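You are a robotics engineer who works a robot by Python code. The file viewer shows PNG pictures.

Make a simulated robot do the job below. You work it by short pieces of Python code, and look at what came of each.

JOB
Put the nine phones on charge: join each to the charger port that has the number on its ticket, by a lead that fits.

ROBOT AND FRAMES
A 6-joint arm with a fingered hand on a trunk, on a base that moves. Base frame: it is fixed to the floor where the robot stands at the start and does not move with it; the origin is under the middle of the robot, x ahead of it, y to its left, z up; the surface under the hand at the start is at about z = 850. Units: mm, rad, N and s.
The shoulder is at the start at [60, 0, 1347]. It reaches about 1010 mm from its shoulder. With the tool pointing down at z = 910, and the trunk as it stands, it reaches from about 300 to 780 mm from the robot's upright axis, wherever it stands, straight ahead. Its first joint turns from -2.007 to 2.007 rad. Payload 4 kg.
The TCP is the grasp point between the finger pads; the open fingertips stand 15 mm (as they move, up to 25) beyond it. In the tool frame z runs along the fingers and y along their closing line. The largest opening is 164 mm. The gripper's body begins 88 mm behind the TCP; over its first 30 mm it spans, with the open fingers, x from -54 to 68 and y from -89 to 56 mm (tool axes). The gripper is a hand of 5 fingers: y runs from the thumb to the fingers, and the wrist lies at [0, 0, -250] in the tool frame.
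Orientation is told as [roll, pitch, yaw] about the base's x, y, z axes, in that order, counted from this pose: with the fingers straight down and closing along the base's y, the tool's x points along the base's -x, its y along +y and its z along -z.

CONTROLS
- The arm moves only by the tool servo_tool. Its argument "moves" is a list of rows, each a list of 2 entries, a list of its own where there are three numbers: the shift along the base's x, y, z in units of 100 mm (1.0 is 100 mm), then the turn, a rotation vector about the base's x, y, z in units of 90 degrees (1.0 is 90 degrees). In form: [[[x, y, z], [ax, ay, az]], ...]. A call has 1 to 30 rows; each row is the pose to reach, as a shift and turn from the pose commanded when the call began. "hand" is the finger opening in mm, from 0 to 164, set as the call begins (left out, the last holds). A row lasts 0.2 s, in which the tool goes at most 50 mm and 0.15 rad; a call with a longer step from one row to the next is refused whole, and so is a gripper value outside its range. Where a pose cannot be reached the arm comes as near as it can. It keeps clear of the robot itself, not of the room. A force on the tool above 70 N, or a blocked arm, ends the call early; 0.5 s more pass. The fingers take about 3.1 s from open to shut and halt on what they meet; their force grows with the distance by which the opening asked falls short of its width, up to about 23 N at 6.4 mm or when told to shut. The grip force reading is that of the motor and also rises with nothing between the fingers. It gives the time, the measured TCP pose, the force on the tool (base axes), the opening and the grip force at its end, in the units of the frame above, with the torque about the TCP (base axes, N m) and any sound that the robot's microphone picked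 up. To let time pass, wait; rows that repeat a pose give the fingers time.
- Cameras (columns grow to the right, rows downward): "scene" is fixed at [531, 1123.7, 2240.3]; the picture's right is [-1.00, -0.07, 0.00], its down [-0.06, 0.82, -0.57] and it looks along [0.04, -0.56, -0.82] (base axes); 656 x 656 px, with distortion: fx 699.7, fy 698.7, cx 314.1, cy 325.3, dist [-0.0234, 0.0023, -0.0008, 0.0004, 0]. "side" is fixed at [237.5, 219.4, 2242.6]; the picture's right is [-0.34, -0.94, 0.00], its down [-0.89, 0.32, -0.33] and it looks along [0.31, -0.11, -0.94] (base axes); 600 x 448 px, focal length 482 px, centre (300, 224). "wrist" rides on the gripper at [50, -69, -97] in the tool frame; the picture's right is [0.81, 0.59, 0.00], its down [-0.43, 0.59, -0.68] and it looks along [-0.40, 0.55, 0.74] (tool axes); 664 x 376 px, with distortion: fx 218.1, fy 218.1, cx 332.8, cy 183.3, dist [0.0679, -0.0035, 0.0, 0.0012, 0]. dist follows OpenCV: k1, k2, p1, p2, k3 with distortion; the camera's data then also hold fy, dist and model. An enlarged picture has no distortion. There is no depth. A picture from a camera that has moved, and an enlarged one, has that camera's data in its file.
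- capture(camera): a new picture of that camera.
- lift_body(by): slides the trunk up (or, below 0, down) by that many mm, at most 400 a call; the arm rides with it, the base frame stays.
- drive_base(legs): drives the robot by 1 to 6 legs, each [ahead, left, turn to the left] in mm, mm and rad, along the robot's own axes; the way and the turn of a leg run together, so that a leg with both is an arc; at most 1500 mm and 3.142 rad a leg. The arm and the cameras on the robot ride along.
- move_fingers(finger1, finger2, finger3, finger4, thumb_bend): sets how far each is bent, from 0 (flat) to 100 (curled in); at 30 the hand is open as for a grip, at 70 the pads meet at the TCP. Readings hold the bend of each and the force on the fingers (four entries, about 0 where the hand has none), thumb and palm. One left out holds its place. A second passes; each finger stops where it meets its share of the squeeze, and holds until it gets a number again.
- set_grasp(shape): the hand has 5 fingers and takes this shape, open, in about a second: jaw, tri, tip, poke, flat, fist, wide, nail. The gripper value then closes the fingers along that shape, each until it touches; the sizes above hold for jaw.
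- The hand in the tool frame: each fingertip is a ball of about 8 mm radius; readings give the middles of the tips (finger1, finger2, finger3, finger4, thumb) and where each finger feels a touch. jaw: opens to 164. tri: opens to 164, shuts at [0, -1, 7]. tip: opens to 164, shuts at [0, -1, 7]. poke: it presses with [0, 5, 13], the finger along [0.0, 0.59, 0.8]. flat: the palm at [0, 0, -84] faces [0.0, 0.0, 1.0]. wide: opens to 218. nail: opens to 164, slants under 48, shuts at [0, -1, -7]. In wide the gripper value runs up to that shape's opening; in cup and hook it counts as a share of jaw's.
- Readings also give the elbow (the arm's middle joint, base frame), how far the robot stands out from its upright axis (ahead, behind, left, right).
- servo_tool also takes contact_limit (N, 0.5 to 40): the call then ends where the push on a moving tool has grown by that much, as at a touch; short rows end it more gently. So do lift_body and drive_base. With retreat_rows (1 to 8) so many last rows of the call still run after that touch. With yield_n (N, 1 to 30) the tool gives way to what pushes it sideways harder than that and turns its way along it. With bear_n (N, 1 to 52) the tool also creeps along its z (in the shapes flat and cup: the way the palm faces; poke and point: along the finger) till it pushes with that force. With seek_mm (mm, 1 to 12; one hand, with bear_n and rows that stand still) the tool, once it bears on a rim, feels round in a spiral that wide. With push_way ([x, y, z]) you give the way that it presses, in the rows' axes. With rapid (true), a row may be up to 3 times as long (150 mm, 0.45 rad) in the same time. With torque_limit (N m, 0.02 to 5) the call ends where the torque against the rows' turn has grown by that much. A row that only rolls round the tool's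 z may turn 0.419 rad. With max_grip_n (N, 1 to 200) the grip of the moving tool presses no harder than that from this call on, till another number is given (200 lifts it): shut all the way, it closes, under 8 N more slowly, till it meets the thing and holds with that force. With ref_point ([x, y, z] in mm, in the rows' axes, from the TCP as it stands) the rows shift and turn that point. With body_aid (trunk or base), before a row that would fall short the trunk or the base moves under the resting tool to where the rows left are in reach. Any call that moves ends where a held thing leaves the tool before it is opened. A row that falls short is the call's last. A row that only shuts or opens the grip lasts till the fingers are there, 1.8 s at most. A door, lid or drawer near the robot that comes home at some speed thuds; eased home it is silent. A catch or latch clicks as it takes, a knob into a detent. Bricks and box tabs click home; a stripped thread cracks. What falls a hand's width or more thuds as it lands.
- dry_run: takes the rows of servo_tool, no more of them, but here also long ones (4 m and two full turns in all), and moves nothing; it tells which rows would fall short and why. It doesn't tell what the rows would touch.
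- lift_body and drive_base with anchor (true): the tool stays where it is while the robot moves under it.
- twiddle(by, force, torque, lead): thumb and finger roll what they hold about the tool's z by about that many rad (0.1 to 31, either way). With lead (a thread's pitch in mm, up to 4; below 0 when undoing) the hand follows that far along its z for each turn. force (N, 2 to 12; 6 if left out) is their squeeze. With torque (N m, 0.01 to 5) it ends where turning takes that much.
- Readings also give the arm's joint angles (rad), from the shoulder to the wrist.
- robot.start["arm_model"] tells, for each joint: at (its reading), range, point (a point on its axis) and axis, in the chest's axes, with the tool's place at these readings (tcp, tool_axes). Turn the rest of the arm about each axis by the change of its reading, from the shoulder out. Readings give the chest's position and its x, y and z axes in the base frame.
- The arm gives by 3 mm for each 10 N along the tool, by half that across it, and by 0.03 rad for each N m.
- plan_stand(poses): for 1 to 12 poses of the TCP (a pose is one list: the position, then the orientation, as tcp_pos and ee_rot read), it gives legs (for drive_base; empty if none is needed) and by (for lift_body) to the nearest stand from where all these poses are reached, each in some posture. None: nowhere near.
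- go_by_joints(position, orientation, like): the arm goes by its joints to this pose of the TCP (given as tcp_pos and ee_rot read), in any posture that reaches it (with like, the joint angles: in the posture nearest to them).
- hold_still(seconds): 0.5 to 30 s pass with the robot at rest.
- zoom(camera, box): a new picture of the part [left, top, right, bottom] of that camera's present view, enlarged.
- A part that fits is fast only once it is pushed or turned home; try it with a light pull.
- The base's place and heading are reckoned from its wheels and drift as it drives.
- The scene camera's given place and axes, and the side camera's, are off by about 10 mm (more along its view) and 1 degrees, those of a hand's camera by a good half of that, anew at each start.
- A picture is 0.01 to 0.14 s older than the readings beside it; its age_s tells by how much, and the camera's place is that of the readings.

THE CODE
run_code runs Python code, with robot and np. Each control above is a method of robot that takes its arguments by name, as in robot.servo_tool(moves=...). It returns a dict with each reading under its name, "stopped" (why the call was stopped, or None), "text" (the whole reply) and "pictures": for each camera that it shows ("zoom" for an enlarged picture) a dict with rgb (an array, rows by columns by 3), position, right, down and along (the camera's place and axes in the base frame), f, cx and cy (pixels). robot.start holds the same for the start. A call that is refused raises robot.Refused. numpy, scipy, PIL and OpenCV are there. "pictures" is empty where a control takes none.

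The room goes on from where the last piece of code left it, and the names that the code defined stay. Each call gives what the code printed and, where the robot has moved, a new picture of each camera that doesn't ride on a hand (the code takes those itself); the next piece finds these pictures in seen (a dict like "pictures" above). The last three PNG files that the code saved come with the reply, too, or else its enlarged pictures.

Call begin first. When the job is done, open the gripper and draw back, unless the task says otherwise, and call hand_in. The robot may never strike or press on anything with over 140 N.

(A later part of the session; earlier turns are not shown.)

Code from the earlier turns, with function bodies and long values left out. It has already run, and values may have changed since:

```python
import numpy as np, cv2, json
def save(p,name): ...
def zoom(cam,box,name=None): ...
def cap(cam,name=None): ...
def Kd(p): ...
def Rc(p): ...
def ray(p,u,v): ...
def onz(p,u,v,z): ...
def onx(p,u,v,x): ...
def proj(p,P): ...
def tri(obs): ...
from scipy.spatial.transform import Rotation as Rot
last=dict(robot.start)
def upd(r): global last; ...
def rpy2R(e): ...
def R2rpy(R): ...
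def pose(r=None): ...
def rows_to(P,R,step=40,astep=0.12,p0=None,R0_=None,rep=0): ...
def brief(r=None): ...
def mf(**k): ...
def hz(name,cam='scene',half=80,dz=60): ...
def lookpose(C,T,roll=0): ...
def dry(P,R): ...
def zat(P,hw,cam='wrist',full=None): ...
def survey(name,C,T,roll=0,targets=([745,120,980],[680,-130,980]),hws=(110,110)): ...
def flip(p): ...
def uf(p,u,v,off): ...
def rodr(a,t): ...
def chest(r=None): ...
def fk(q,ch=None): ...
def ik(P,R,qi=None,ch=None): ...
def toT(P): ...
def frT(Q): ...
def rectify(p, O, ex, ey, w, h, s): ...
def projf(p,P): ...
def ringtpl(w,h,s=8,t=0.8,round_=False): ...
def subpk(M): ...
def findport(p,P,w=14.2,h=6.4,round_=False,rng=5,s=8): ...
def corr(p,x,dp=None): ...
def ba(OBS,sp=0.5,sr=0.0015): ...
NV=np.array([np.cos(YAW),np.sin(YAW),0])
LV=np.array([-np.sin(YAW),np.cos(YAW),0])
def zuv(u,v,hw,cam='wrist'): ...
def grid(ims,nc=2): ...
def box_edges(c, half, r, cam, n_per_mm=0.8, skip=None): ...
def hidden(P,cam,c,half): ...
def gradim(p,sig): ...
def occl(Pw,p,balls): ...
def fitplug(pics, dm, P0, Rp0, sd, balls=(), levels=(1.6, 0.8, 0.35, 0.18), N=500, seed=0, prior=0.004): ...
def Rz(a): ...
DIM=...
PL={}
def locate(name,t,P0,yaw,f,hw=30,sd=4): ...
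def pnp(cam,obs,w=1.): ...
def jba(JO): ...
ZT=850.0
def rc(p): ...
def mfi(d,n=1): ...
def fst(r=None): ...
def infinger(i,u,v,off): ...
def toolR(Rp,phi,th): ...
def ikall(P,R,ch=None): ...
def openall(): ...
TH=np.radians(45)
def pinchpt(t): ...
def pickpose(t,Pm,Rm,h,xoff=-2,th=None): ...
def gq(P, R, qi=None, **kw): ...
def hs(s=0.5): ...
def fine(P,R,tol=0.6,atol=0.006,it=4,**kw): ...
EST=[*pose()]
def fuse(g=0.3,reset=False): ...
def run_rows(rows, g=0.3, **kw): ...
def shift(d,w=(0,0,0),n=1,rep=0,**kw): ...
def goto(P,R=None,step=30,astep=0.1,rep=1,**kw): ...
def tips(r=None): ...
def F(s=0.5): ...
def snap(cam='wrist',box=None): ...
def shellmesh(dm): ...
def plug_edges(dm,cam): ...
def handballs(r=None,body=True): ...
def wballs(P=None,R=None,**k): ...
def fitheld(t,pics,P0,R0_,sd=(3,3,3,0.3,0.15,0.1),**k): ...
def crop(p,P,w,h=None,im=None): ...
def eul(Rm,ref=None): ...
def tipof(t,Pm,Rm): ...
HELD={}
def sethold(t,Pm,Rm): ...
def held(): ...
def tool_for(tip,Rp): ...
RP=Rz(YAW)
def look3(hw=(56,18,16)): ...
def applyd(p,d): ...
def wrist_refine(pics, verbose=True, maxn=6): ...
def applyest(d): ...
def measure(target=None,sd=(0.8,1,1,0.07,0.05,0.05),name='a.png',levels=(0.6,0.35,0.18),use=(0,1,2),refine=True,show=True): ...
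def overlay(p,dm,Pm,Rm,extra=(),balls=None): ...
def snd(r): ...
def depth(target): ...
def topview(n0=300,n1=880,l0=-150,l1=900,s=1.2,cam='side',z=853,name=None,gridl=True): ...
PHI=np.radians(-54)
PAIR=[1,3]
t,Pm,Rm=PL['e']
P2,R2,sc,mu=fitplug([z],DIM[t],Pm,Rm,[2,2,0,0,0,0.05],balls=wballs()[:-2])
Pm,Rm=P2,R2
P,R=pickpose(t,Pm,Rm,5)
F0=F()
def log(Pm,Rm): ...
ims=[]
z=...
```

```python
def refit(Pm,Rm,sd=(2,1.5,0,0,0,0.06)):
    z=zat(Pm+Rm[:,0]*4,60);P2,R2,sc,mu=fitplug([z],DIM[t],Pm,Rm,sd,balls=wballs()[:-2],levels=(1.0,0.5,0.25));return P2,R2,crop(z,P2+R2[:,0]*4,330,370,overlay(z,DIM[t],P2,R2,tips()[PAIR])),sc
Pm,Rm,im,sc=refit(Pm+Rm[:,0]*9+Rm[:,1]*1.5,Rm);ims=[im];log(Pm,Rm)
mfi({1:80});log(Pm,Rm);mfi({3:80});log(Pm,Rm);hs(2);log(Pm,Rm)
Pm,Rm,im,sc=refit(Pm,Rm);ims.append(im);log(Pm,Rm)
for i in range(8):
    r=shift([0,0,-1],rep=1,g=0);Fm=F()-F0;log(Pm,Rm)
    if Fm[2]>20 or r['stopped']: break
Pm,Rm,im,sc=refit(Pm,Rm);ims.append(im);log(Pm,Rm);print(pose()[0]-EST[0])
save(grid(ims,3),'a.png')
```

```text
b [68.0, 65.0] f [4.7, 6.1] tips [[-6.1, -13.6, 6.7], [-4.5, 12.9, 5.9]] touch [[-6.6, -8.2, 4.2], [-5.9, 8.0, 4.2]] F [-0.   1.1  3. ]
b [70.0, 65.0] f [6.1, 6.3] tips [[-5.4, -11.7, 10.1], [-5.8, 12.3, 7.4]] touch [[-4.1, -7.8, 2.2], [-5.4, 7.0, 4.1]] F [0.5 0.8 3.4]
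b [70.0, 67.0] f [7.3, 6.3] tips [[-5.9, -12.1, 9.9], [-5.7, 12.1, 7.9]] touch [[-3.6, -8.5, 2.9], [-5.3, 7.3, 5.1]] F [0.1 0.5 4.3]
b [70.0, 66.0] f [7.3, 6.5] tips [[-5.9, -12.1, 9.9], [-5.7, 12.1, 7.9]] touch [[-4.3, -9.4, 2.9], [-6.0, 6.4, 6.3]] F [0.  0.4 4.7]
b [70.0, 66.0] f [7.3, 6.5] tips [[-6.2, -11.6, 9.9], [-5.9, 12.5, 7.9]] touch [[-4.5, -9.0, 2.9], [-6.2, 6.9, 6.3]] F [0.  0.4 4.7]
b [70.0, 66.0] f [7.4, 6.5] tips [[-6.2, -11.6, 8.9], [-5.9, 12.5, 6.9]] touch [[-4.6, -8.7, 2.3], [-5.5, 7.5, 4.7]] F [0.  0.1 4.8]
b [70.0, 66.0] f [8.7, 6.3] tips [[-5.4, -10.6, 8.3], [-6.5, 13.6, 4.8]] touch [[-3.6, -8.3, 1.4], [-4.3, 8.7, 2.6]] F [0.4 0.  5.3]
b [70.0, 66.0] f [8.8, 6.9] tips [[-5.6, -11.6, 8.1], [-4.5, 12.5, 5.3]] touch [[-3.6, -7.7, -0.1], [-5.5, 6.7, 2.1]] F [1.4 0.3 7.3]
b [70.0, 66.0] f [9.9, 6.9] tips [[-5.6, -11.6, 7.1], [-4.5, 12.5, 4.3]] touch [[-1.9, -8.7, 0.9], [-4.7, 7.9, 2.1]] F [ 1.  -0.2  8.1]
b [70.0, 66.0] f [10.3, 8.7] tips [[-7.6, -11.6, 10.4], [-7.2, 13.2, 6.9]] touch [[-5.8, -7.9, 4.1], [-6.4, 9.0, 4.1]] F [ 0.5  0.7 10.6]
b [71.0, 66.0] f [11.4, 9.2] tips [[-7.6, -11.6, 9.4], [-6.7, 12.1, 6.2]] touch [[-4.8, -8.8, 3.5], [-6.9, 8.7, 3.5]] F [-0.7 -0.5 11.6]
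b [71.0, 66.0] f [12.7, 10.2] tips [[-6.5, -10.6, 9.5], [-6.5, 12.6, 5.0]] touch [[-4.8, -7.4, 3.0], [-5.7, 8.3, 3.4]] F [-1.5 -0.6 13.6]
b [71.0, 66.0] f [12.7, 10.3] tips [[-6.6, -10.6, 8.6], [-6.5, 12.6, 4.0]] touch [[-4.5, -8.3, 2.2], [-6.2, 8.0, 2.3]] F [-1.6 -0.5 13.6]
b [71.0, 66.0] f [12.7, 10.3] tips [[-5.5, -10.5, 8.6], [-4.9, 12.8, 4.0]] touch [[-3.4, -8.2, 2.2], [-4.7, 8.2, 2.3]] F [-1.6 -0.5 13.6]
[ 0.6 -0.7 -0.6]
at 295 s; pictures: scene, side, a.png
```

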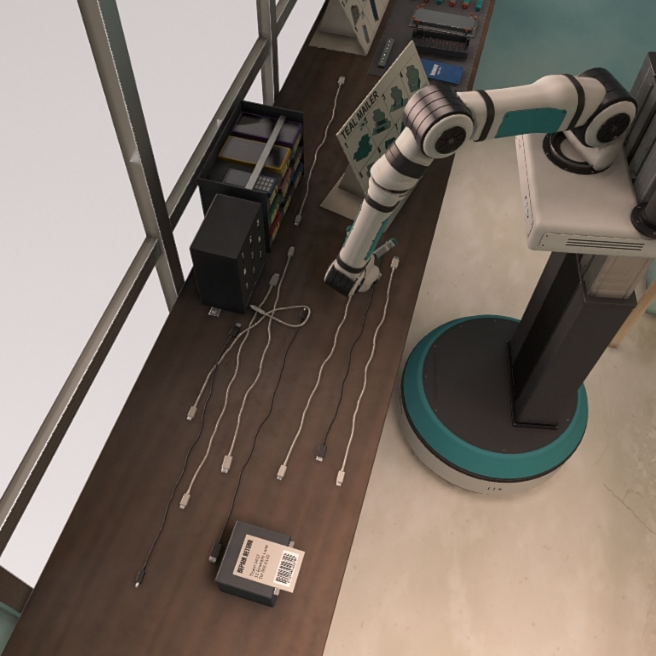

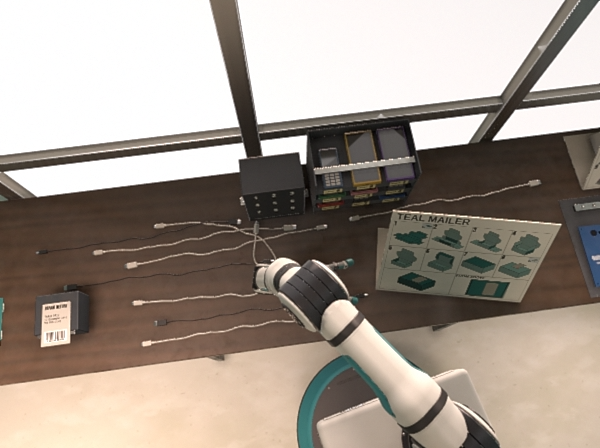

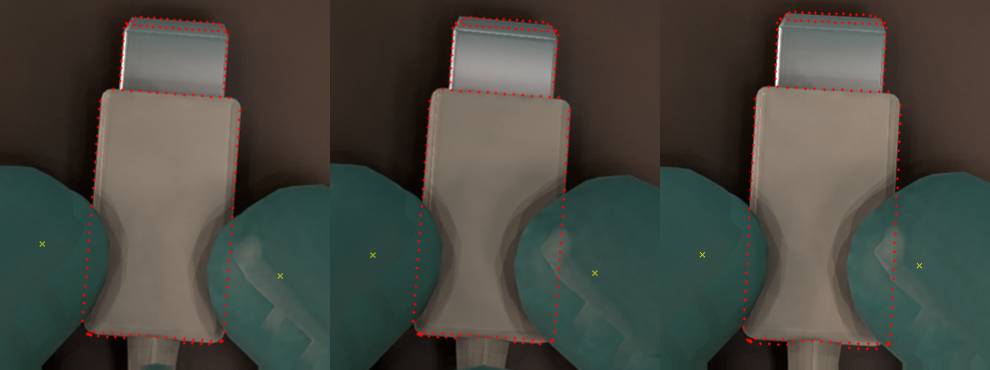

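```python
ims=[]
for i in range(7):
    r=shift([0,0,2.5],rep=1,g=0.1);hs();log(Pm,Rm)
    if r['stopped']: print(r['stopped']);break
z=zat(Pm+Rm[:,0]*4,60);ims.append(overlay(z,DIM[t],Pm,Rm,tips()[PAIR]))
hs(5);log(Pm,Rm)
z=zat(Pm+Rm[:,0]*4,60);ims.append(overlay(z,DIM[t],Pm,Rm,tips()[PAIR]))
P2,R2,sc,mu=fitplug([z],DIM[t],Pm+[0,0,8],Rm,[2,1.5,4,0.15,0.15,0.06],balls=wballs()[:-2]);print(mu,sc);log(P2,R2)
ims[-1]=overlay(z,DIM[t],P2,R2,tips()[PAIR])
save(grid(ims),'a.png')
```

```text
b [70.0, 66.0] f [12.1, 7.9] tips [[-6.3, -11.6, 9.2], [-5.3, 12.2, 6.2]] touch [[-3.1, -7.9, 3.7], [-5.9, 8.3, 4.5]] F [-1.3 -0.7  9.7]
b [70.0, 66.0] f [9.3, 6.7] tips [[-6.4, -11.1, 11.5], [-6.4, 12.4, 6.9]] touch [[-4.2, -7.7, 4.5], [-6.5, 8.3, 5.5]] F [0.6 0.9 6. ]
b [70.0, 66.0] f [6.4, 5.9] tips [[-7.2, -11.4, 12.1], [-7.9, 13.3, 8.5]] touch [[-5.9, -8.1, 4.5], [-6.9, 8.1, 5.9]] F [1.2 0.5 3.5]
b [68.0, 67.0] f [6.5, 5.7] tips [[-8.5, -12.2, 11.2], [-7.6, 10.2, 11.1]] touch [[-6.5, -9.9, 4.3], [-7.7, 4.6, 10.7]] F [0.7 0.8 2.3]
b [68.0, 68.0] f [5.6, 5.0] tips [[-9.1, -11.9, 13.0], [-8.4, 8.6, 13.4]] touch [[-5.6, -9.7, 5.8], [-8.3, 4.0, 11.6]] F [-0.3 -0.4  0.7]
b [68.0, 68.0] f [5.4, 4.9] tips [[-9.8, -13.5, 14.9], [-8.2, 8.6, 15.6]] touch [[-4.3, -9.7, 7.0], [-7.2, 3.9, 13.2]] F [ 0.1  0.1 -0.2]
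b [68.0, 68.0] f [5.3, 4.9] tips [[-9.7, -13.6, 17.0], [-8.2, 8.4, 17.8]] touch [[-4.9, -10.6, 8.8], [-7.7, 4.2, 16.1]] F [ 0.3 -0.1 -0.1]
b [68.0, 68.0] f [5.3, 4.9] tips [[-9.7, -13.6, 17.0], [-8.2, 8.4, 17.8]] touch [[-4.0, -10.9, 9.0], [-7.1, 4.1, 15.7]] F [ 0.1 -0.  -0.2]
[-2.47 -1.83 -0.34 -0.19 -0.05 -0.  ] 0.428180052844955
b [68.0, 68.0] f [5.3, 4.9] tips [[-6.7, -13.4, 7.3], [-5.1, 8.1, 12.2]] touch [[-1.5, -9.2, -0.4], [-4.2, 4.3, 9.2]] F [ 0.1  0.  -0.2]
at 308 s; pictures: scene, side, a.png
```

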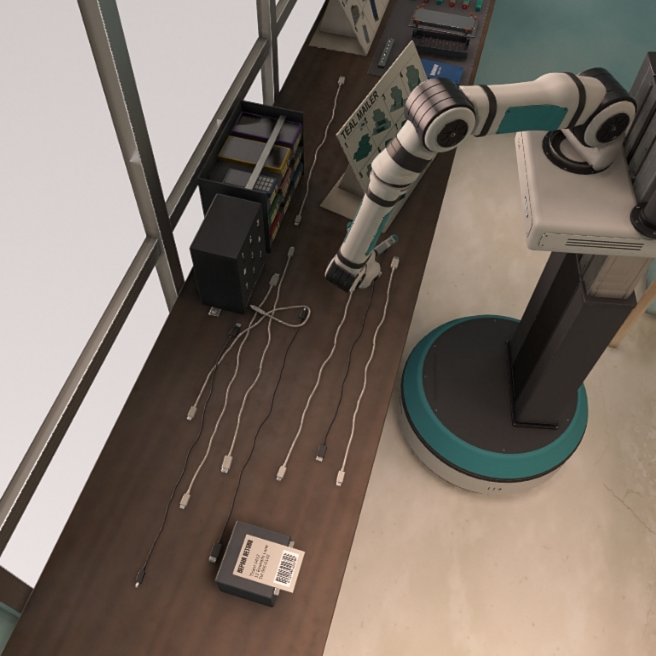

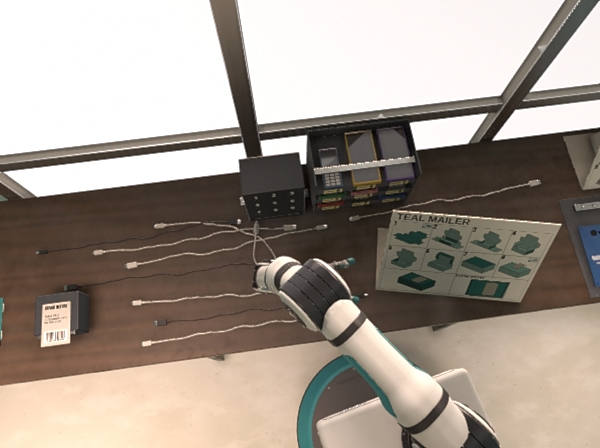

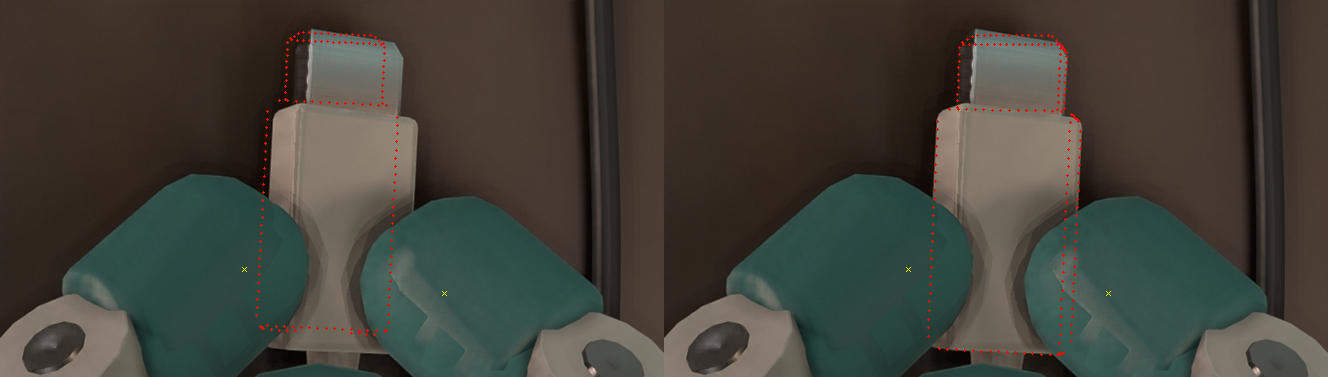

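```python
for i in range(8):
    r=shift([0,0,-1.5],rep=1,g=0.1);Fm=F()-F0
    if Fm[2]>2: break
print(Fm);mfi({1:60,3:60});fst()
shift([0,0,60],n=4);gq(np.array([520,200,1050.]),toolR(Rz(np.radians(-50)),PHI,TH))
PHI=np.radians(18);AV=np.array([np.cos(PHI),np.sin(PHI),0]);PAIR=[2,4]
gq(np.array([560,260,1060.]),toolR(RP,PHI,TH));print(last['joint angles'])
mfi({1:30,3:30},2);mfi({2:30},3)
upd(robot.set_grasp(shape='nail'));fst()
r=shift([0,0,0],rep=1,hand=34);hs(1);fst();print(last['time'])
r=mfi({3:100});fst();r=mfi({3:100},4);fst();r=mfi({0:100},5);fst();print(last['time'])
ims=[snap()];hz('b.png',half=50,dz=30)
r=shift([0,0,0.5],hand=16);fst();print(last['time'],last['shape'])
r=mfi({3:100,0:100});fst();print(last['time']);r=mfi({3:100,0:100});fst();ims.append(snap())
save(grid(ims),'a.png')
```

```text
[-0.31 -0.09  2.83]
[30.0, 61.0, 100.0, 60.0, 30.0] [[86.6, -28.1, 6.4], [15.4, 21.8, 6.7], [11.7, -16.9, -46.8], [-26.0, -8.5, 7.8], [0.4, -94.0, 6.2]] [0.2, 0.1, 0.0, 0.0, 0.0, 0.0] 0.1 93.6
[-0.735, 0.675, 0.0, 2.079, 1.37, -0.62, 0.709]
[7.0, 30.0, 30.0, 8.0, 27.0] [[110.8, -35.7, -8.7], [53.3, 73.3, 5.5], [-52.7, 72.8, 7.5], [-110.7, -35.2, -7.3], [0.6, -89.6, 6.9]] [0.1, 0.0, 0.1, 0.0, 0.0, 0.1] 0.1 163.7
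[0.0, 68.0, 67.0, 8.0, 56.0] [[113.1, -35.7, -11.0], [13.6, 20.4, -7.4], [-14.8, 20.1, -7.9], [-109.7, -34.3, -7.4], [-0.2, -24.5, -7.2]] [0.0, 0.0, 0.1, 0.0, 0.0, 0.0] 0.0 34.1
332.4
[0.0, 68.0, 67.0, 34.0, 56.0] [[113.1, -35.7, -11.0], [13.6, 20.4, -7.4], [-14.8, 20.1, -7.9], [-76.2, -24.7, 10.8], [-0.2, -24.5, -7.2]] [0.0, 0.0, 0.0, 0.0, 0.1, 0.1] 0.1 98.2
[0.0, 68.0, 67.0, 100.0, 55.0] [[113.1, -35.7, -11.0], [13.6, 20.4, -7.4], [-14.8, 20.1, -7.9], [20.0, 7.1, -47.6], [-0.2, -24.5, -7.2]] [0.1, 0.0, 0.0, 0.0, 0.0, 0.0] 0.1 98.2
[89.0, 68.0, 67.0, 100.0, 55.0] [[-14.6, 4.0, -25.7], [13.6, 20.4, -7.4], [-14.8, 20.1, -7.9], [19.9, 8.2, -50.6], [-0.2, -24.5, -7.2]] [0.0, 0.0, 0.0, 0.1, 0.0, 0.0] 0.0 23.0
344.5
[0.0, 72.0, 72.0, 0.0, 60.0] [[110.8, -35.6, -8.8], [9.4, 13.2, -7.2], [-8.8, 13.0, -8.3], [-113.1, -37.2, -11.8], [-0.1, -15.7, -7.6]] [0.0, 0.0, 0.0, 0.0, 0.1, 0.0] 0.1 16.6
346.4 nail
[35.0, 72.0, 72.0, 36.0, 60.0] [[72.5, -22.6, 13.5], [8.8, 12.8, -7.8], [-8.8, 13.0, -8.3], [-72.5, -23.8, 11.9], [-0.1, -15.7, -7.6]] [0.0, 0.1, 0.0, 0.0, 0.0, 0.0] 0.0 60.4
347.7
[59.0, 72.0, 72.0, 62.0, 58.0] [[23.6, -7.7, 13.1], [8.8, 12.8, -7.8], [-8.8, 13.0, -8.3], [-22.6, -7.7, 8.3], [-0.1, -15.7, -7.6]] [0.0, 0.0, 0.0, 0.1, 0.0, 0.1] 0.1 18.5
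at 349 s; pictures: scene, side, b.png, a.png
```

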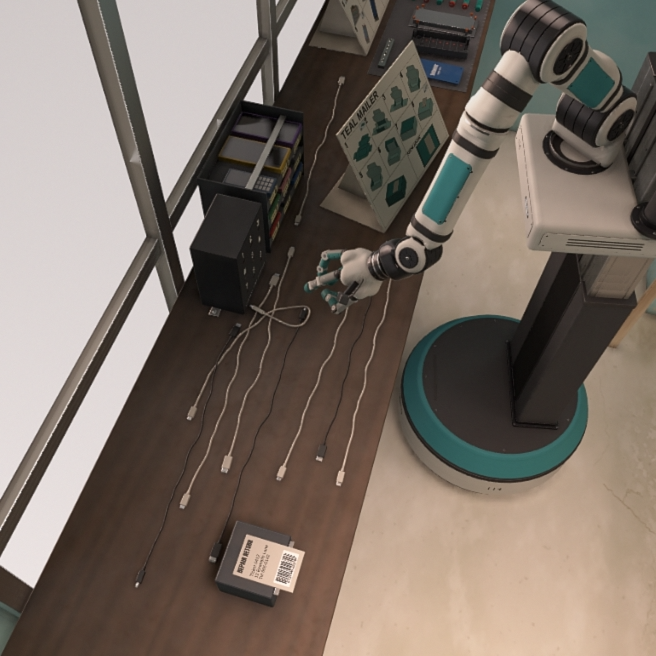

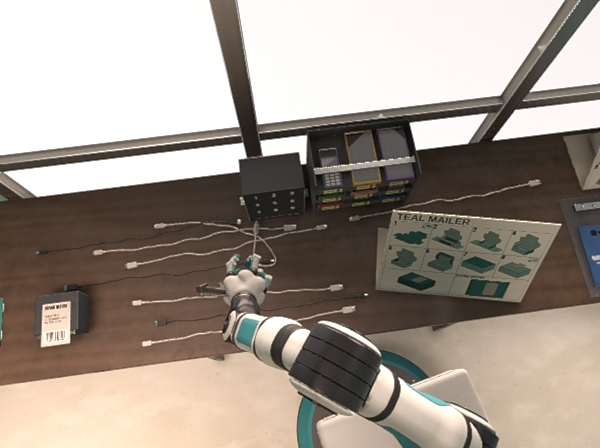

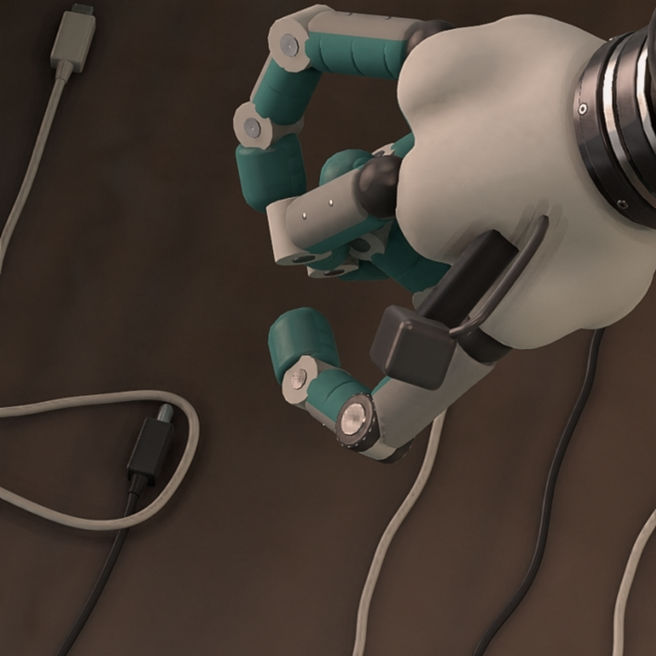

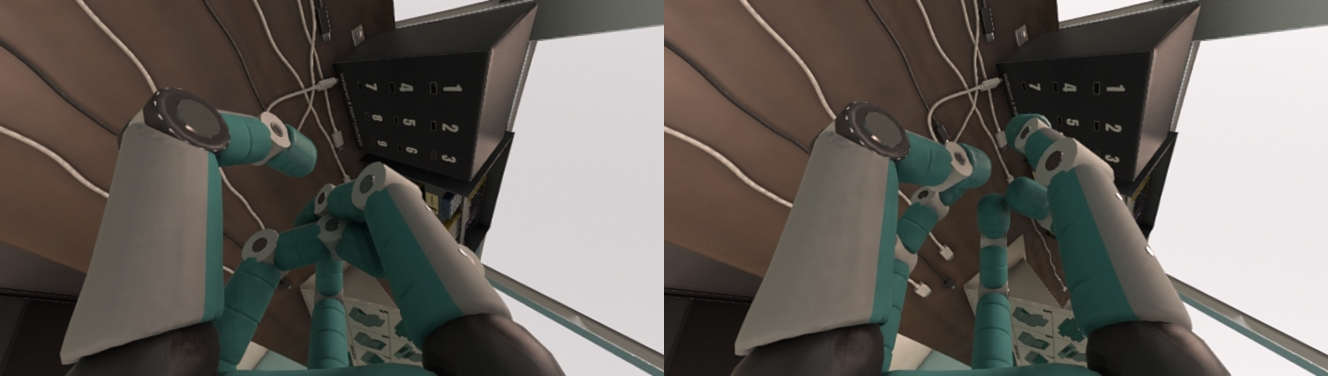

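```python
def openhand():
    b=last['bend']
    for i in np.argsort(b):
        i=int(i)
        for k in range(4):
            if last['bend'][i]>36 or k==0 and b[i]>36: mfi({i:30})
    mfi({i:30 for i in range(5)})
def tuck(order):
    for i in order:
        for k in range(6):
            b0=np.array(last['fingertips'][i]);mfi({i:100})
            if k>=1 and np.linalg.norm(np.array(last['fingertips'][i])-b0)<2: break
mfi({0:30,3:30},2);openhand();fst()
tuck([2,0,4]);mfi({1:63,3:63},2);fst()
PHI=np.radians(-54);AV=np.array([np.cos(PHI),np.sin(PHI),0]);PAIR=[1,3];TH=np.radians(52)
gq(np.array([520,200,1050.]),toolR(Rz(np.radians(-50)),PHI,TH));print(last['joint angles'])
def find(t,P0,yaw=None,Rm=None,cams=('scene','side'),sd=(3,3,0,0,0,0.15),z=None):
    P0=np.array(P0,float);P0[2]=z or ZT+DIM[t]['H']/2;Rm=Rz(yaw) if Rm is None else Rm
    pics=[zat(P0,45 if c!='wrist' else 56,c) for c in cams]
    P2,R2,sc,mu=fitplug(pics,DIM[t],P0,Rm,sd,balls=wballs()[:-2])
    ims=[cv2.resize(crop(p,P2,w,im=overlay(p,DIM[t],P2,R2)),(300,300)) for p,w in zip(pics,[200 if c!='wrist' else 370 for c in cams])]
    print('find',t,toT(P2),eul(R2).round(1),round(sc,2));return P2,R2,ims
Pm,Rm,ims=find('A',Pm,Rm=Rm,cams=('scene',));t='A'
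P,R=pickpose(t,Pm,Rm,120);gq(P,R);P,R=pickpose(t,Pm,Rm,25);gq(P,R,step=20);hs()
Pm,Rm,i2=find('A',Pm,Rm=Rm,cams=('wrist',),sd=(2,2,0,0,0,0.05))
save(grid(ims+i2+[snap()['rgb']],3),'a.png');print((tips()-Pm)@Rm,last['joint angles'])
```

```text
[30.0, 30.0, 30.0, 30.0, 30.0] [[85.6, -28.5, 6.1], [53.4, 72.8, 7.7], [-52.5, 72.4, 5.6], [-84.7, -27.6, 7.4], [-0.9, -90.7, 6.8]] [0.0, 0.0, 0.1, 0.0, 0.1, 0.1] 0.0 90.6
[90.0, 63.0, 100.0, 63.0, 85.0] [[-15.0, 10.9, -28.7], [12.9, 18.6, 6.8], [13.3, -17.4, -53.8], [-21.0, -6.6, 7.5], [-0.5, 11.6, -11.6]] [0.0, 0.0, 0.1, 0.1, 0.0, 0.0] 0.0 7.4
[-0.808, 0.817, 0.0, 1.915, 1.965, -1.012, 2.019]
Traceback (most recent call last):
  File "code46", line 24, in <module>
    Pm,Rm,ims=find('A',Pm,Rm=Rm,cams=('scene',));t='A'
              ~~~~^^^^^^^^^^^^^^^^^^^^^^^^^^^^^^
  File "code46", line 21, in find
    P2,R2,sc,mu=fitplug(pics,DIM[t],P0,Rm,sd,balls=wballs()[:-2])
                ~~~~~~~^^^^^^^^^^^^^^^^^^^^^^^^^^^^^^^^^^^^^^^^^^
  File "code16", line 70, in fitplug
    Gx=cv2.remap(gx,a[...,0],a[...,1],cv2.INTER_LINEAR);Gy=cv2.remap(gy,a[...,0],a[...,1],cv2.INTER_LINEAR)
cv2.error: OpenCV(4.12.0) /io/opencv/modules/imgproc/src/imgwarp.cpp:1703: error: (-215:Assertion failed) !_map1.empty() in function 'remap'
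at 379 s; pictures: scene, side, 655_zoom.png
```

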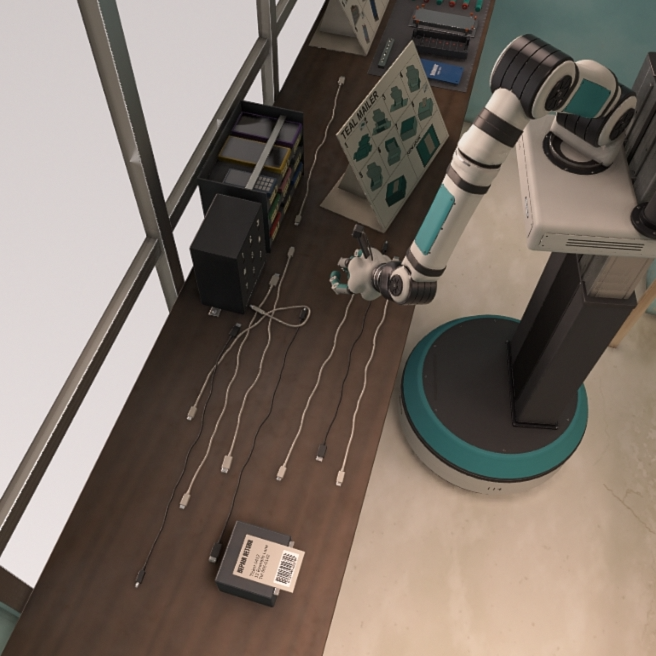

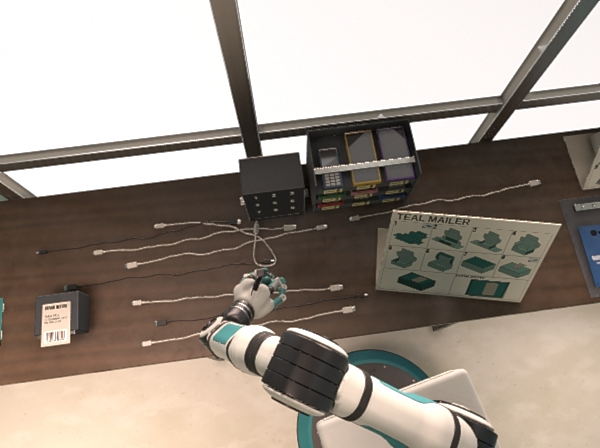

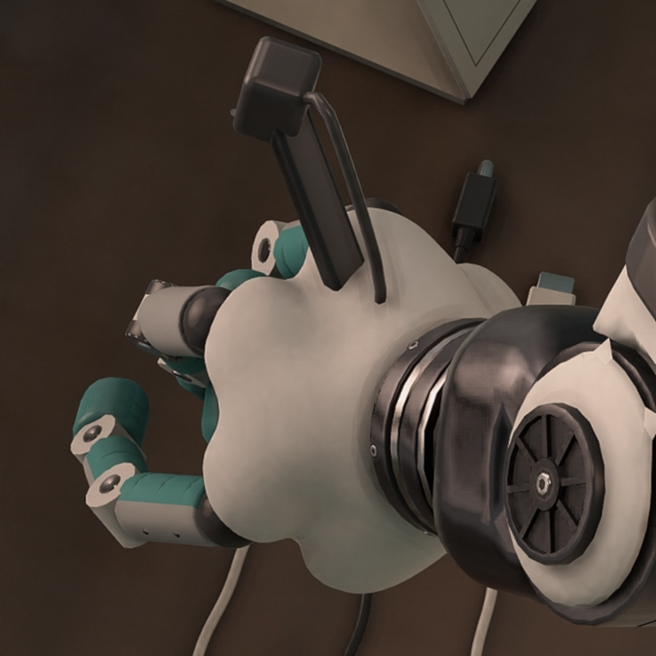

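```python
_occl=occl
def fitplug(pics,dm,P0,Rp0,sd,balls=(),levels=(1.6,0.8,0.35,0.18),N=500,seed=0,prior=0.004,wts=None):
    rng=np.random.default_rng(seed);sd=np.array(sd,float);mu=np.zeros(6);cur=sd.copy()
    def posef(x): return P0+Rp0@x[:3],Rp0@Rot.from_rotvec(x[3:]).as_matrix()
    best=0
    for li,lv in enumerate(levels):
        Pm,Rm=posef(mu);dat=[]
        for pi,p in enumerate(pics):
            sc=p['f']/np.linalg.norm(Pm-p['position']);E,D,W=plug_edges(dm,Rm.T@(p['position']-Pm))
            if len(balls):
                k=~occl(E@Rm.T+Pm,p,balls);E,D,W=E[k],D[k],W[k]
            if len(E)>3: dat.append((p,E,D,W*(wts[pi] if wts else 1),gradim(p,max(0.8,lv*sc))))
        if not dat: return P0,Rp0,0.,mu
        for it in range(5 if li==0 else 4):
            n=N*6 if (li==0 and it==0) else N
            X=mu+rng.standard_normal((n,6))*cur;X[0]=mu
            Rs=Rp0@Rot.from_rotvec(X[:,3:]).as_matrix();Ps=P0+X[:,:3]@Rp0.T;Sx=np.zeros(n);tw=0
            for p,E,D,W,(gx,gy) in dat:
                Pw=E@Rs.transpose(0,2,1)+Ps[:,None];Dw=D@Rs.transpose(0,2,1)
                a=projf(p,Pw.reshape(-1,3));b=projf(p,(Pw+Dw).reshape(-1,3))-a;b/=np.linalg.norm(b,axis=1,keepdims=True)+1e-9
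                a=a.reshape(n,-1,2).astype(np.float32);b=b.reshape(n,-1,2).astype(np.float32)
                Gx=cv2.remap(gx,a[...,0],a[...,1],cv2.INTER_LINEAR);Gy=cv2.remap(gy,a[...,0],a[...,1],cv2.INTER_LINEAR)
                gn=np.linalg.norm(-Gx*b[...,1:2]+Gy*b[...,0:1],axis=2);gt=np.linalg.norm(Gx*b[...,0:1]+Gy*b[...,1:2],axis=2)
                g=np.maximum(gn-gt,0);Sx+=(g/(g+0.35))@W;tw+=W.sum()
            Sx=Sx/tw-prior*((X/np.maximum(sd,1e-9))**2).sum(1)
            o=np.argsort(-Sx)[:(6 if n>N else 20)];mu=X[o[:8]].mean(0) if n==N else X[o[0]];best=Sx[o[0]]
            fl=np.array([1,1,1,0.12,0.08,0.08])*lv*0.35
            cur=np.where(sd>0,np.maximum(np.minimum(X[o].std(0)*1.2,cur),fl),0)
    Pm,Rm=posef(mu);return Pm,Rm,float(best),mu
t='A';Pm,Rm,ims=find('A',Pm,Rm=Rm,cams=('side',))
P,R=pickpose(t,Pm,Rm,120);gq(P,R);P,R=pickpose(t,Pm,Rm,25);gq(P,R,step=20);hs()
Pm,Rm,i2=find('A',Pm,Rm=Rm,cams=('wrist',),sd=(2,2,0,0,0,0.05))
save(grid(ims+i2+[snap()['rgb']],3),'a.png');print((tips()-Pm)@Rm,last['joint angles'])
```

```text
find A [453.25 130.05 854.  ] [  0.    0.  -89.7] 0.6
find A [452.89 129.3  854.  ] [  0.    0.  -89.7] 0.64
[[-37.65   5.49  41.24]
 [ -3.34 -20.86  26.56]
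 [-33.36  -0.47  87.43]
 [ -2.49  21.38  26.48]
 [-17.8   -6.85  34.02]] [-0.471, 1.257, 0.0, 1.585, 2.386, -1.112, 2.255]
at 384 s; pictures: scene, side, a.png
```

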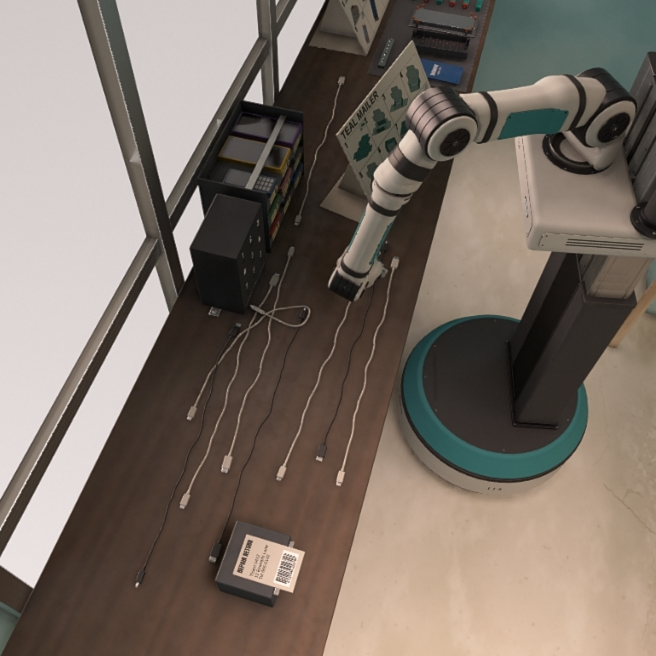

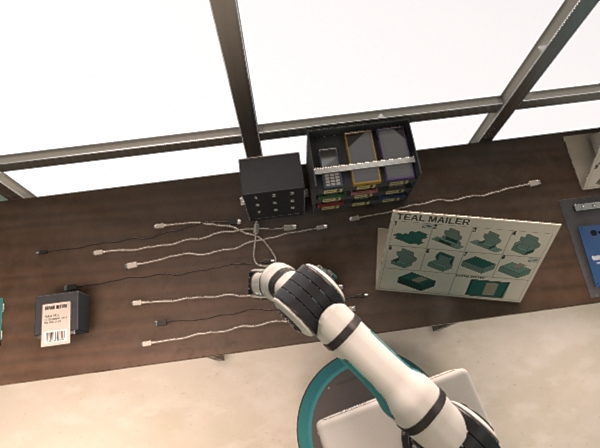

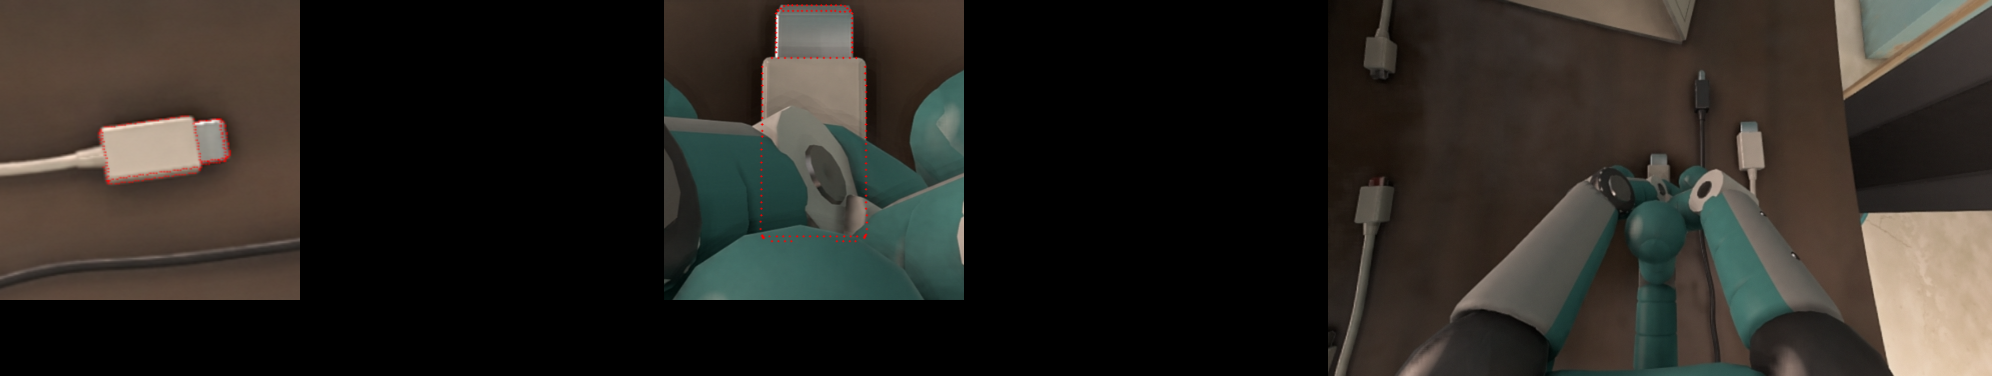

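```python
mfi({1:64,3:64});P,R=pickpose(t,Pm,Rm,5,xoff=0);goto(P,R,step=8);F0=F()
for i in range(12):
    r=shift([0,0,-1 if i<2 else -0.7],rep=1,g=0.15);Fm=F()-F0;log(Pm,Rm)
    if Fm[2]>3.5: break
ims=[]
for b in (65,66,67,68,69):
    mfi({1:b,3:b});log(Pm,Rm);z=zat(Pm+Rm[:,0]*10,56);ims.append(crop(z,Pm+Rm[:,0]*10,330,330,overlay(z,DIM[t],Pm,Rm,tips()[PAIR])))
    if min(last['finger forces'][i] for i in PAIR)>5.5: break
print(last['finger forces'])
save(grid(ims,4),'a.png')
```

```text
b [64.0, 64.0] f [0.0, 0.0] tips [[-0.1, -19.0, 6.6], [-0.6, 20.0, 6.0]] touch [None, None] F [0.1 0.1 0.5]
b [64.0, 64.0] f [1.2, 1.8] tips [[-1.4, -18.0, 4.7], [-1.0, 18.7, 4.1]] touch [[3.9, -15.6, -3.3], [4.8, 16.3, -3.9]] F [0.5 0.  2.1]
b [64.0, 65.0] f [1.7, 1.8] tips [[-1.4, -18.2, 4.2], [-1.3, 16.7, 3.9]] touch [[3.7, -16.2, -4.0], [3.9, 14.7, -4.1]] F [-1.2 -0.9  3.2]
b [64.0, 65.0] f [1.5, 1.7] tips [[-1.4, -18.3, 3.9], [-1.3, 16.6, 3.5]] touch [[4.2, -16.0, -4.5], [4.1, 14.0, -4.5]] F [-0.  -0.6  3.4]
b [64.0, 65.0] f [2.2, 2.6] tips [[-1.4, -19.8, 3.9], [-1.8, 18.4, 6.1]] touch [[3.1, -17.0, -3.0], [4.5, 14.8, -3.9]] F [ 0.1 -0.2  4.8]
b [65.0, 65.0] f [2.2, 2.2] tips [[-3.0, -20.4, 4.4], [-1.9, 16.3, 4.2]] touch [[1.9, -16.7, -4.1], [3.0, 13.4, -4.8]] F [0.1 0.3 2.7]
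b [67.0, 66.0] f [2.5, 1.6] tips [[-1.5, -14.2, 3.9], [-1.4, 16.8, 4.5]] touch [[3.0, -10.5, -3.0], [1.9, 12.6, -3.4]] F [-0.1  0.1  2.8]
b [67.0, 66.0] f [3.4, 4.2] tips [[-1.5, -14.2, 3.9], [-1.3, 14.0, 5.4]] touch [[-0.4, -10.6, 1.9], [1.6, 10.3, -0.1]] F [-0.2  0.   2.6]
b [66.0, 67.0] f [7.9, 7.1] tips [[1.1, -14.5, 5.8], [1.5, 12.7, 4.0]] touch [[2.2, -9.5, 2.8], [1.1, 7.2, 3.5]] F [ 0.4 -0.2  1.9]
[0.0, 7.9, 0.0, 7.1, 0.1, 0.1]
at 398 s; pictures: scene, side, a.png
```

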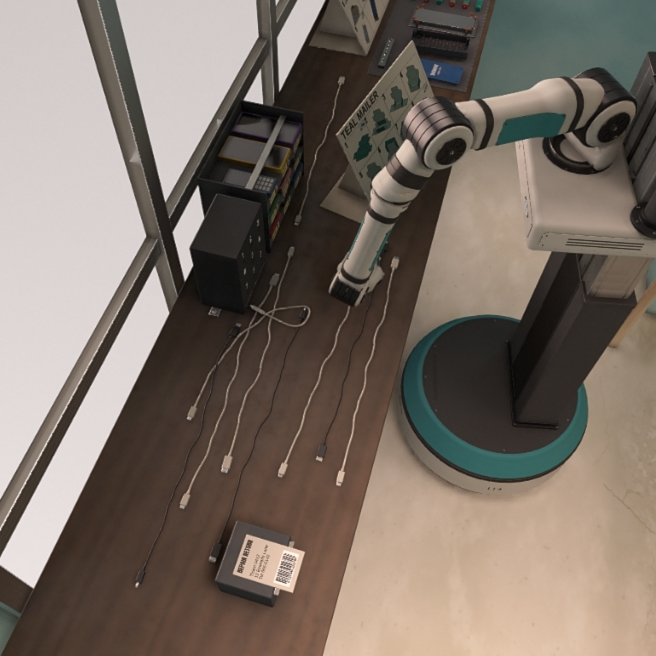

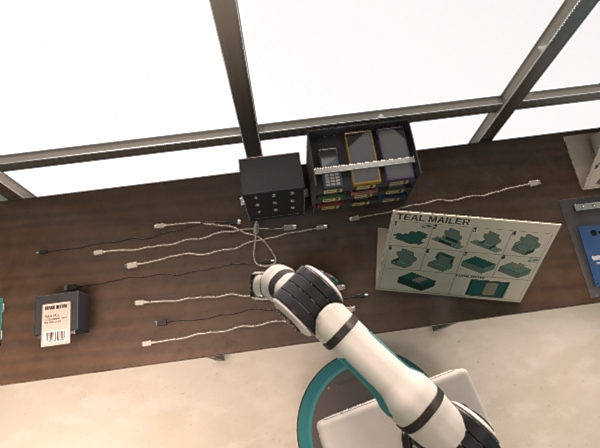

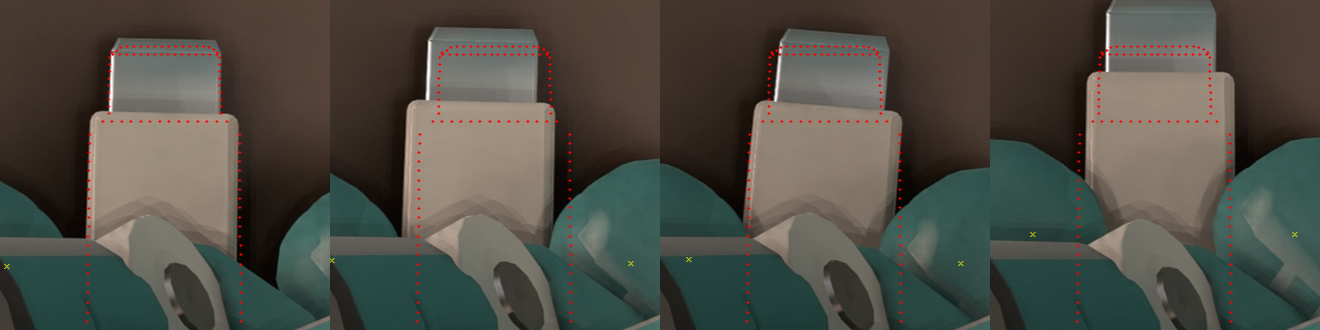

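```python
z=zat(Pm+Rm[:,0]*14,56);Pm,Rm,sc,mu=fitplug([z],DIM[t],Pm+Rm[:,0]*5,Rm,[1.5,1,0,0,0,0.05],balls=wballs()[:-2],levels=(0.8,0.4,0.2));print(mu,sc)
sethold(t,Pm,Rm);ims=[]
def peek():
    Pm,Rm=held();z=zat(Pm+Rm[:,0]*10,56);return crop(z,Pm+Rm[:,0]*12,330,330,overlay(z,DIM[HELD['t']],Pm,Rm,tips()[PAIR],balls=wballs()[:-2]))
ims.append(peek())
for d in(3,7,25):
    r=shift([0,0,d],n=max(1,d//4),rep=1,g=0.1);hs();log(*held());ims.append(peek())
    if r['stopped']: print(r['stopped']);break
save(grid(ims,4),'a.png')
```

```text
[ 0.35 -0.53  0.    0.    0.   -0.  ] 0.6500163334388261
b [66.0, 66.0] f [7.0, 6.6] tips [[-4.9, -14.3, 3.6], [-5.7, 13.6, 3.5]] touch [[-5.2, -9.3, 1.8], [-4.9, 7.6, 2.2]] F [0.7 0.1 1.1]
b [68.0, 67.0] f [0.1, 0.0] tips [[-4.0, -11.6, 7.1], [-4.9, 12.8, 5.7]] touch [None, None] F [-0.   0.1 -0.2]
b [68.0, 68.0] f [0.0, 0.0] tips [[-3.7, -12.1, 6.9], [-4.9, 12.8, 5.7]] touch [None, None] F [-0.   0.1  0.2]
at 403 s; pictures: scene, side, a.png
```

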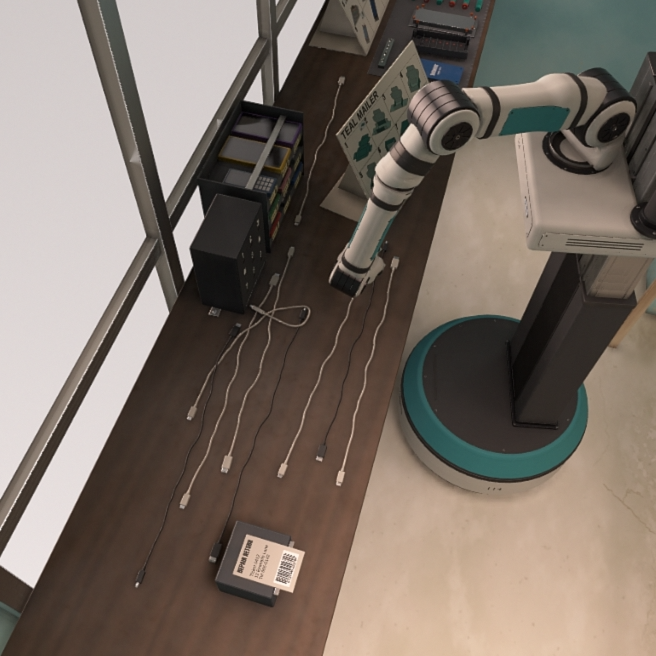

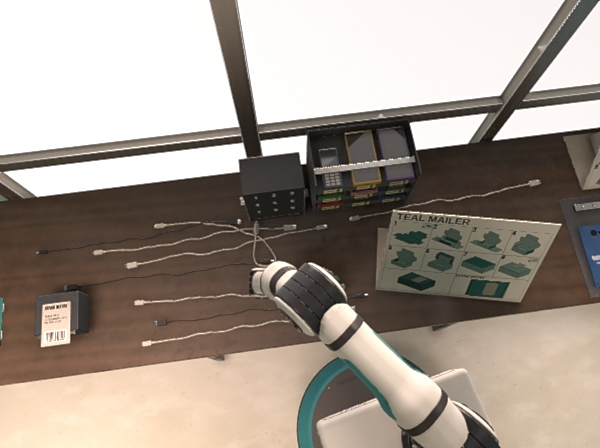

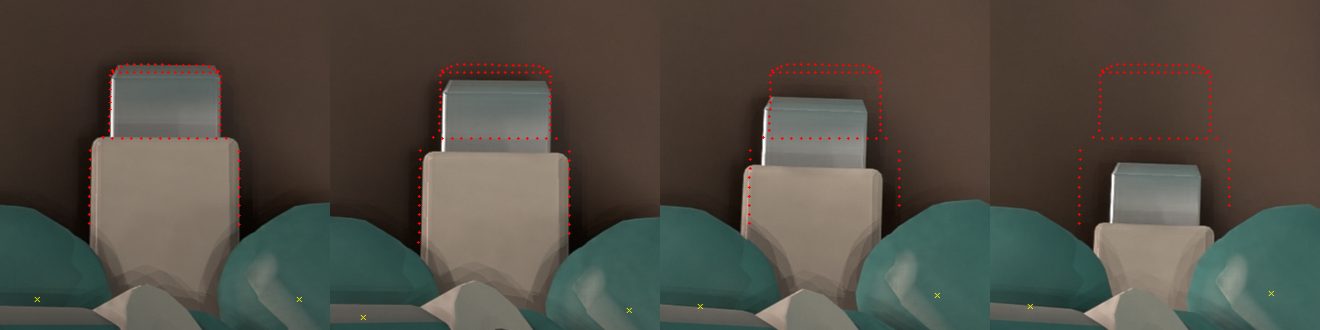

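```python
def nails():
    T=tips();return T[PAIR]
def grasp(t,Pm,Rm,back=1.0,bt=72,xoff=-2,bo=64,wait=2,verbose=True):
    mfi({i:bo-4 for i in PAIR});mfi({i:bo for i in PAIR})
    P,R=pickpose(t,Pm,Rm,20,xoff);goto(P,R,step=15);hs()
    Pm,Rm,ims=find(t,Pm,Rm=Rm,cams=('wrist',),sd=(3,2,0,0,0,0.06))
    P,R=pickpose(t,Pm,Rm,4.5,xoff);goto(P,R,step=8,g=0.2);F0=F()
    for i in range(14):
        shift([0,0,-0.7],rep=1,g=0.1);Fm=F()-F0
        if sum(last['finger forces'][k] for k in PAIR)>1.0 or Fm[2]>2: break
    if verbose: log(Pm,Rm)
    shift([0,0,back],rep=1,g=0.1)
    mfi({i:66 for i in PAIR});
    if verbose: log(Pm,Rm)
    mfi({i:bt for i in PAIR})
    if verbose: log(Pm,Rm)
    hs(wait)
    z=zat(Pm+Rm[:,0]*14,56);Pm,Rm,sc,mu=fitplug([z],DIM[t],Pm+Rm[:,0]*4,Rm,[2.5,1.5,0,0,0,0.06],balls=wballs()[:-2],levels=(1.2,0.8,0.4,0.2))
    log(Pm,Rm);sethold(t,Pm,Rm);return Pm,Rm
def lift(steps=(3,5,12)):
    ims=[peek()]
    for d in steps:
        r=shift([0,0,d],n=max(1,d//4),rep=1,g=0.1);hs();log(*held());ims.append(peek())
        if r['stopped'] or min(last['finger forces'][k] for k in PAIR)<1: print('lost',r['stopped']);break
    return ims
TH=np.radians(47)
Pm,Rm=grasp(t,Pm,Rm,back=1.5,bt=72);ims=lift();hs(5);log(*held());ims.append(peek());save(grid(ims,5),'a.png')
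```

```text
find A [453.32 124.33 854.  ] [  0.    0.  -91.4] 0.64
b [64.0, 64.0] f [1.4, 0.4] tips [[-2.2, -18.9, 5.7], [-1.4, 19.3, 4.6]] touch [[1.6, -15.9, -3.6], [2.0, 16.0, -3.8]] F [ 0.2 -0.2  0.8]
b [66.0, 66.0] f [0.0, 0.1] tips [[-0.9, -15.8, 6.1], [-1.5, 14.2, 6.4]] touch [None, None] F [-0.   0.2 -0.1]
b [68.0, 69.0] f [4.1, 3.6] tips [[0.5, -11.4, 8.2], [0.0, 10.6, 8.9]] touch [[1.3, -8.0, 1.7], [1.9, 7.8, 1.0]] F [-0.2  0.2  1.7]
b [68.0, 69.0] f [4.6, 3.3] tips [[-1.5, -9.6, 7.6], [-2.7, 9.6, 8.5]] touch [[-3.6, -9.2, 2.3], [0.0, 7.8, 1.3]] F [0.1 0.1 3.9]
b [67.0, 68.0] f [2.9, 2.6] tips [[-2.4, -11.1, 7.0], [-3.6, 8.8, 6.2]] touch [[-2.1, -8.9, 0.1], [-0.0, 7.9, -3.2]] F [ 0.1  0.3 -0.1]
b [67.0, 69.0] f [3.3, 1.9] tips [[-2.4, -11.1, 7.0], [-3.6, 8.8, 6.2]] touch [[-5.5, -10.7, 2.1], [-1.1, 7.3, -3.3]] F [-0.1 -0.2  0.1]
b [67.0, 69.0] f [3.1, 1.9] tips [[-3.3, -12.1, 6.6], [-3.6, 8.8, 6.2]] touch [[-4.5, -11.2, 2.0], [-0.2, 7.1, -1.7]] F [ 0.  -0.2  0.1]
b [67.0, 69.0] f [3.3, 1.7] tips [[-3.3, -12.1, 6.6], [-3.6, 8.8, 6.2]] touch [[-7.3, -12.2, 2.5], [-0.0, 7.9, -2.1]] F [ 0.1  0.1 -0.2]
at 426 s; pictures: scene, side, a.png
```

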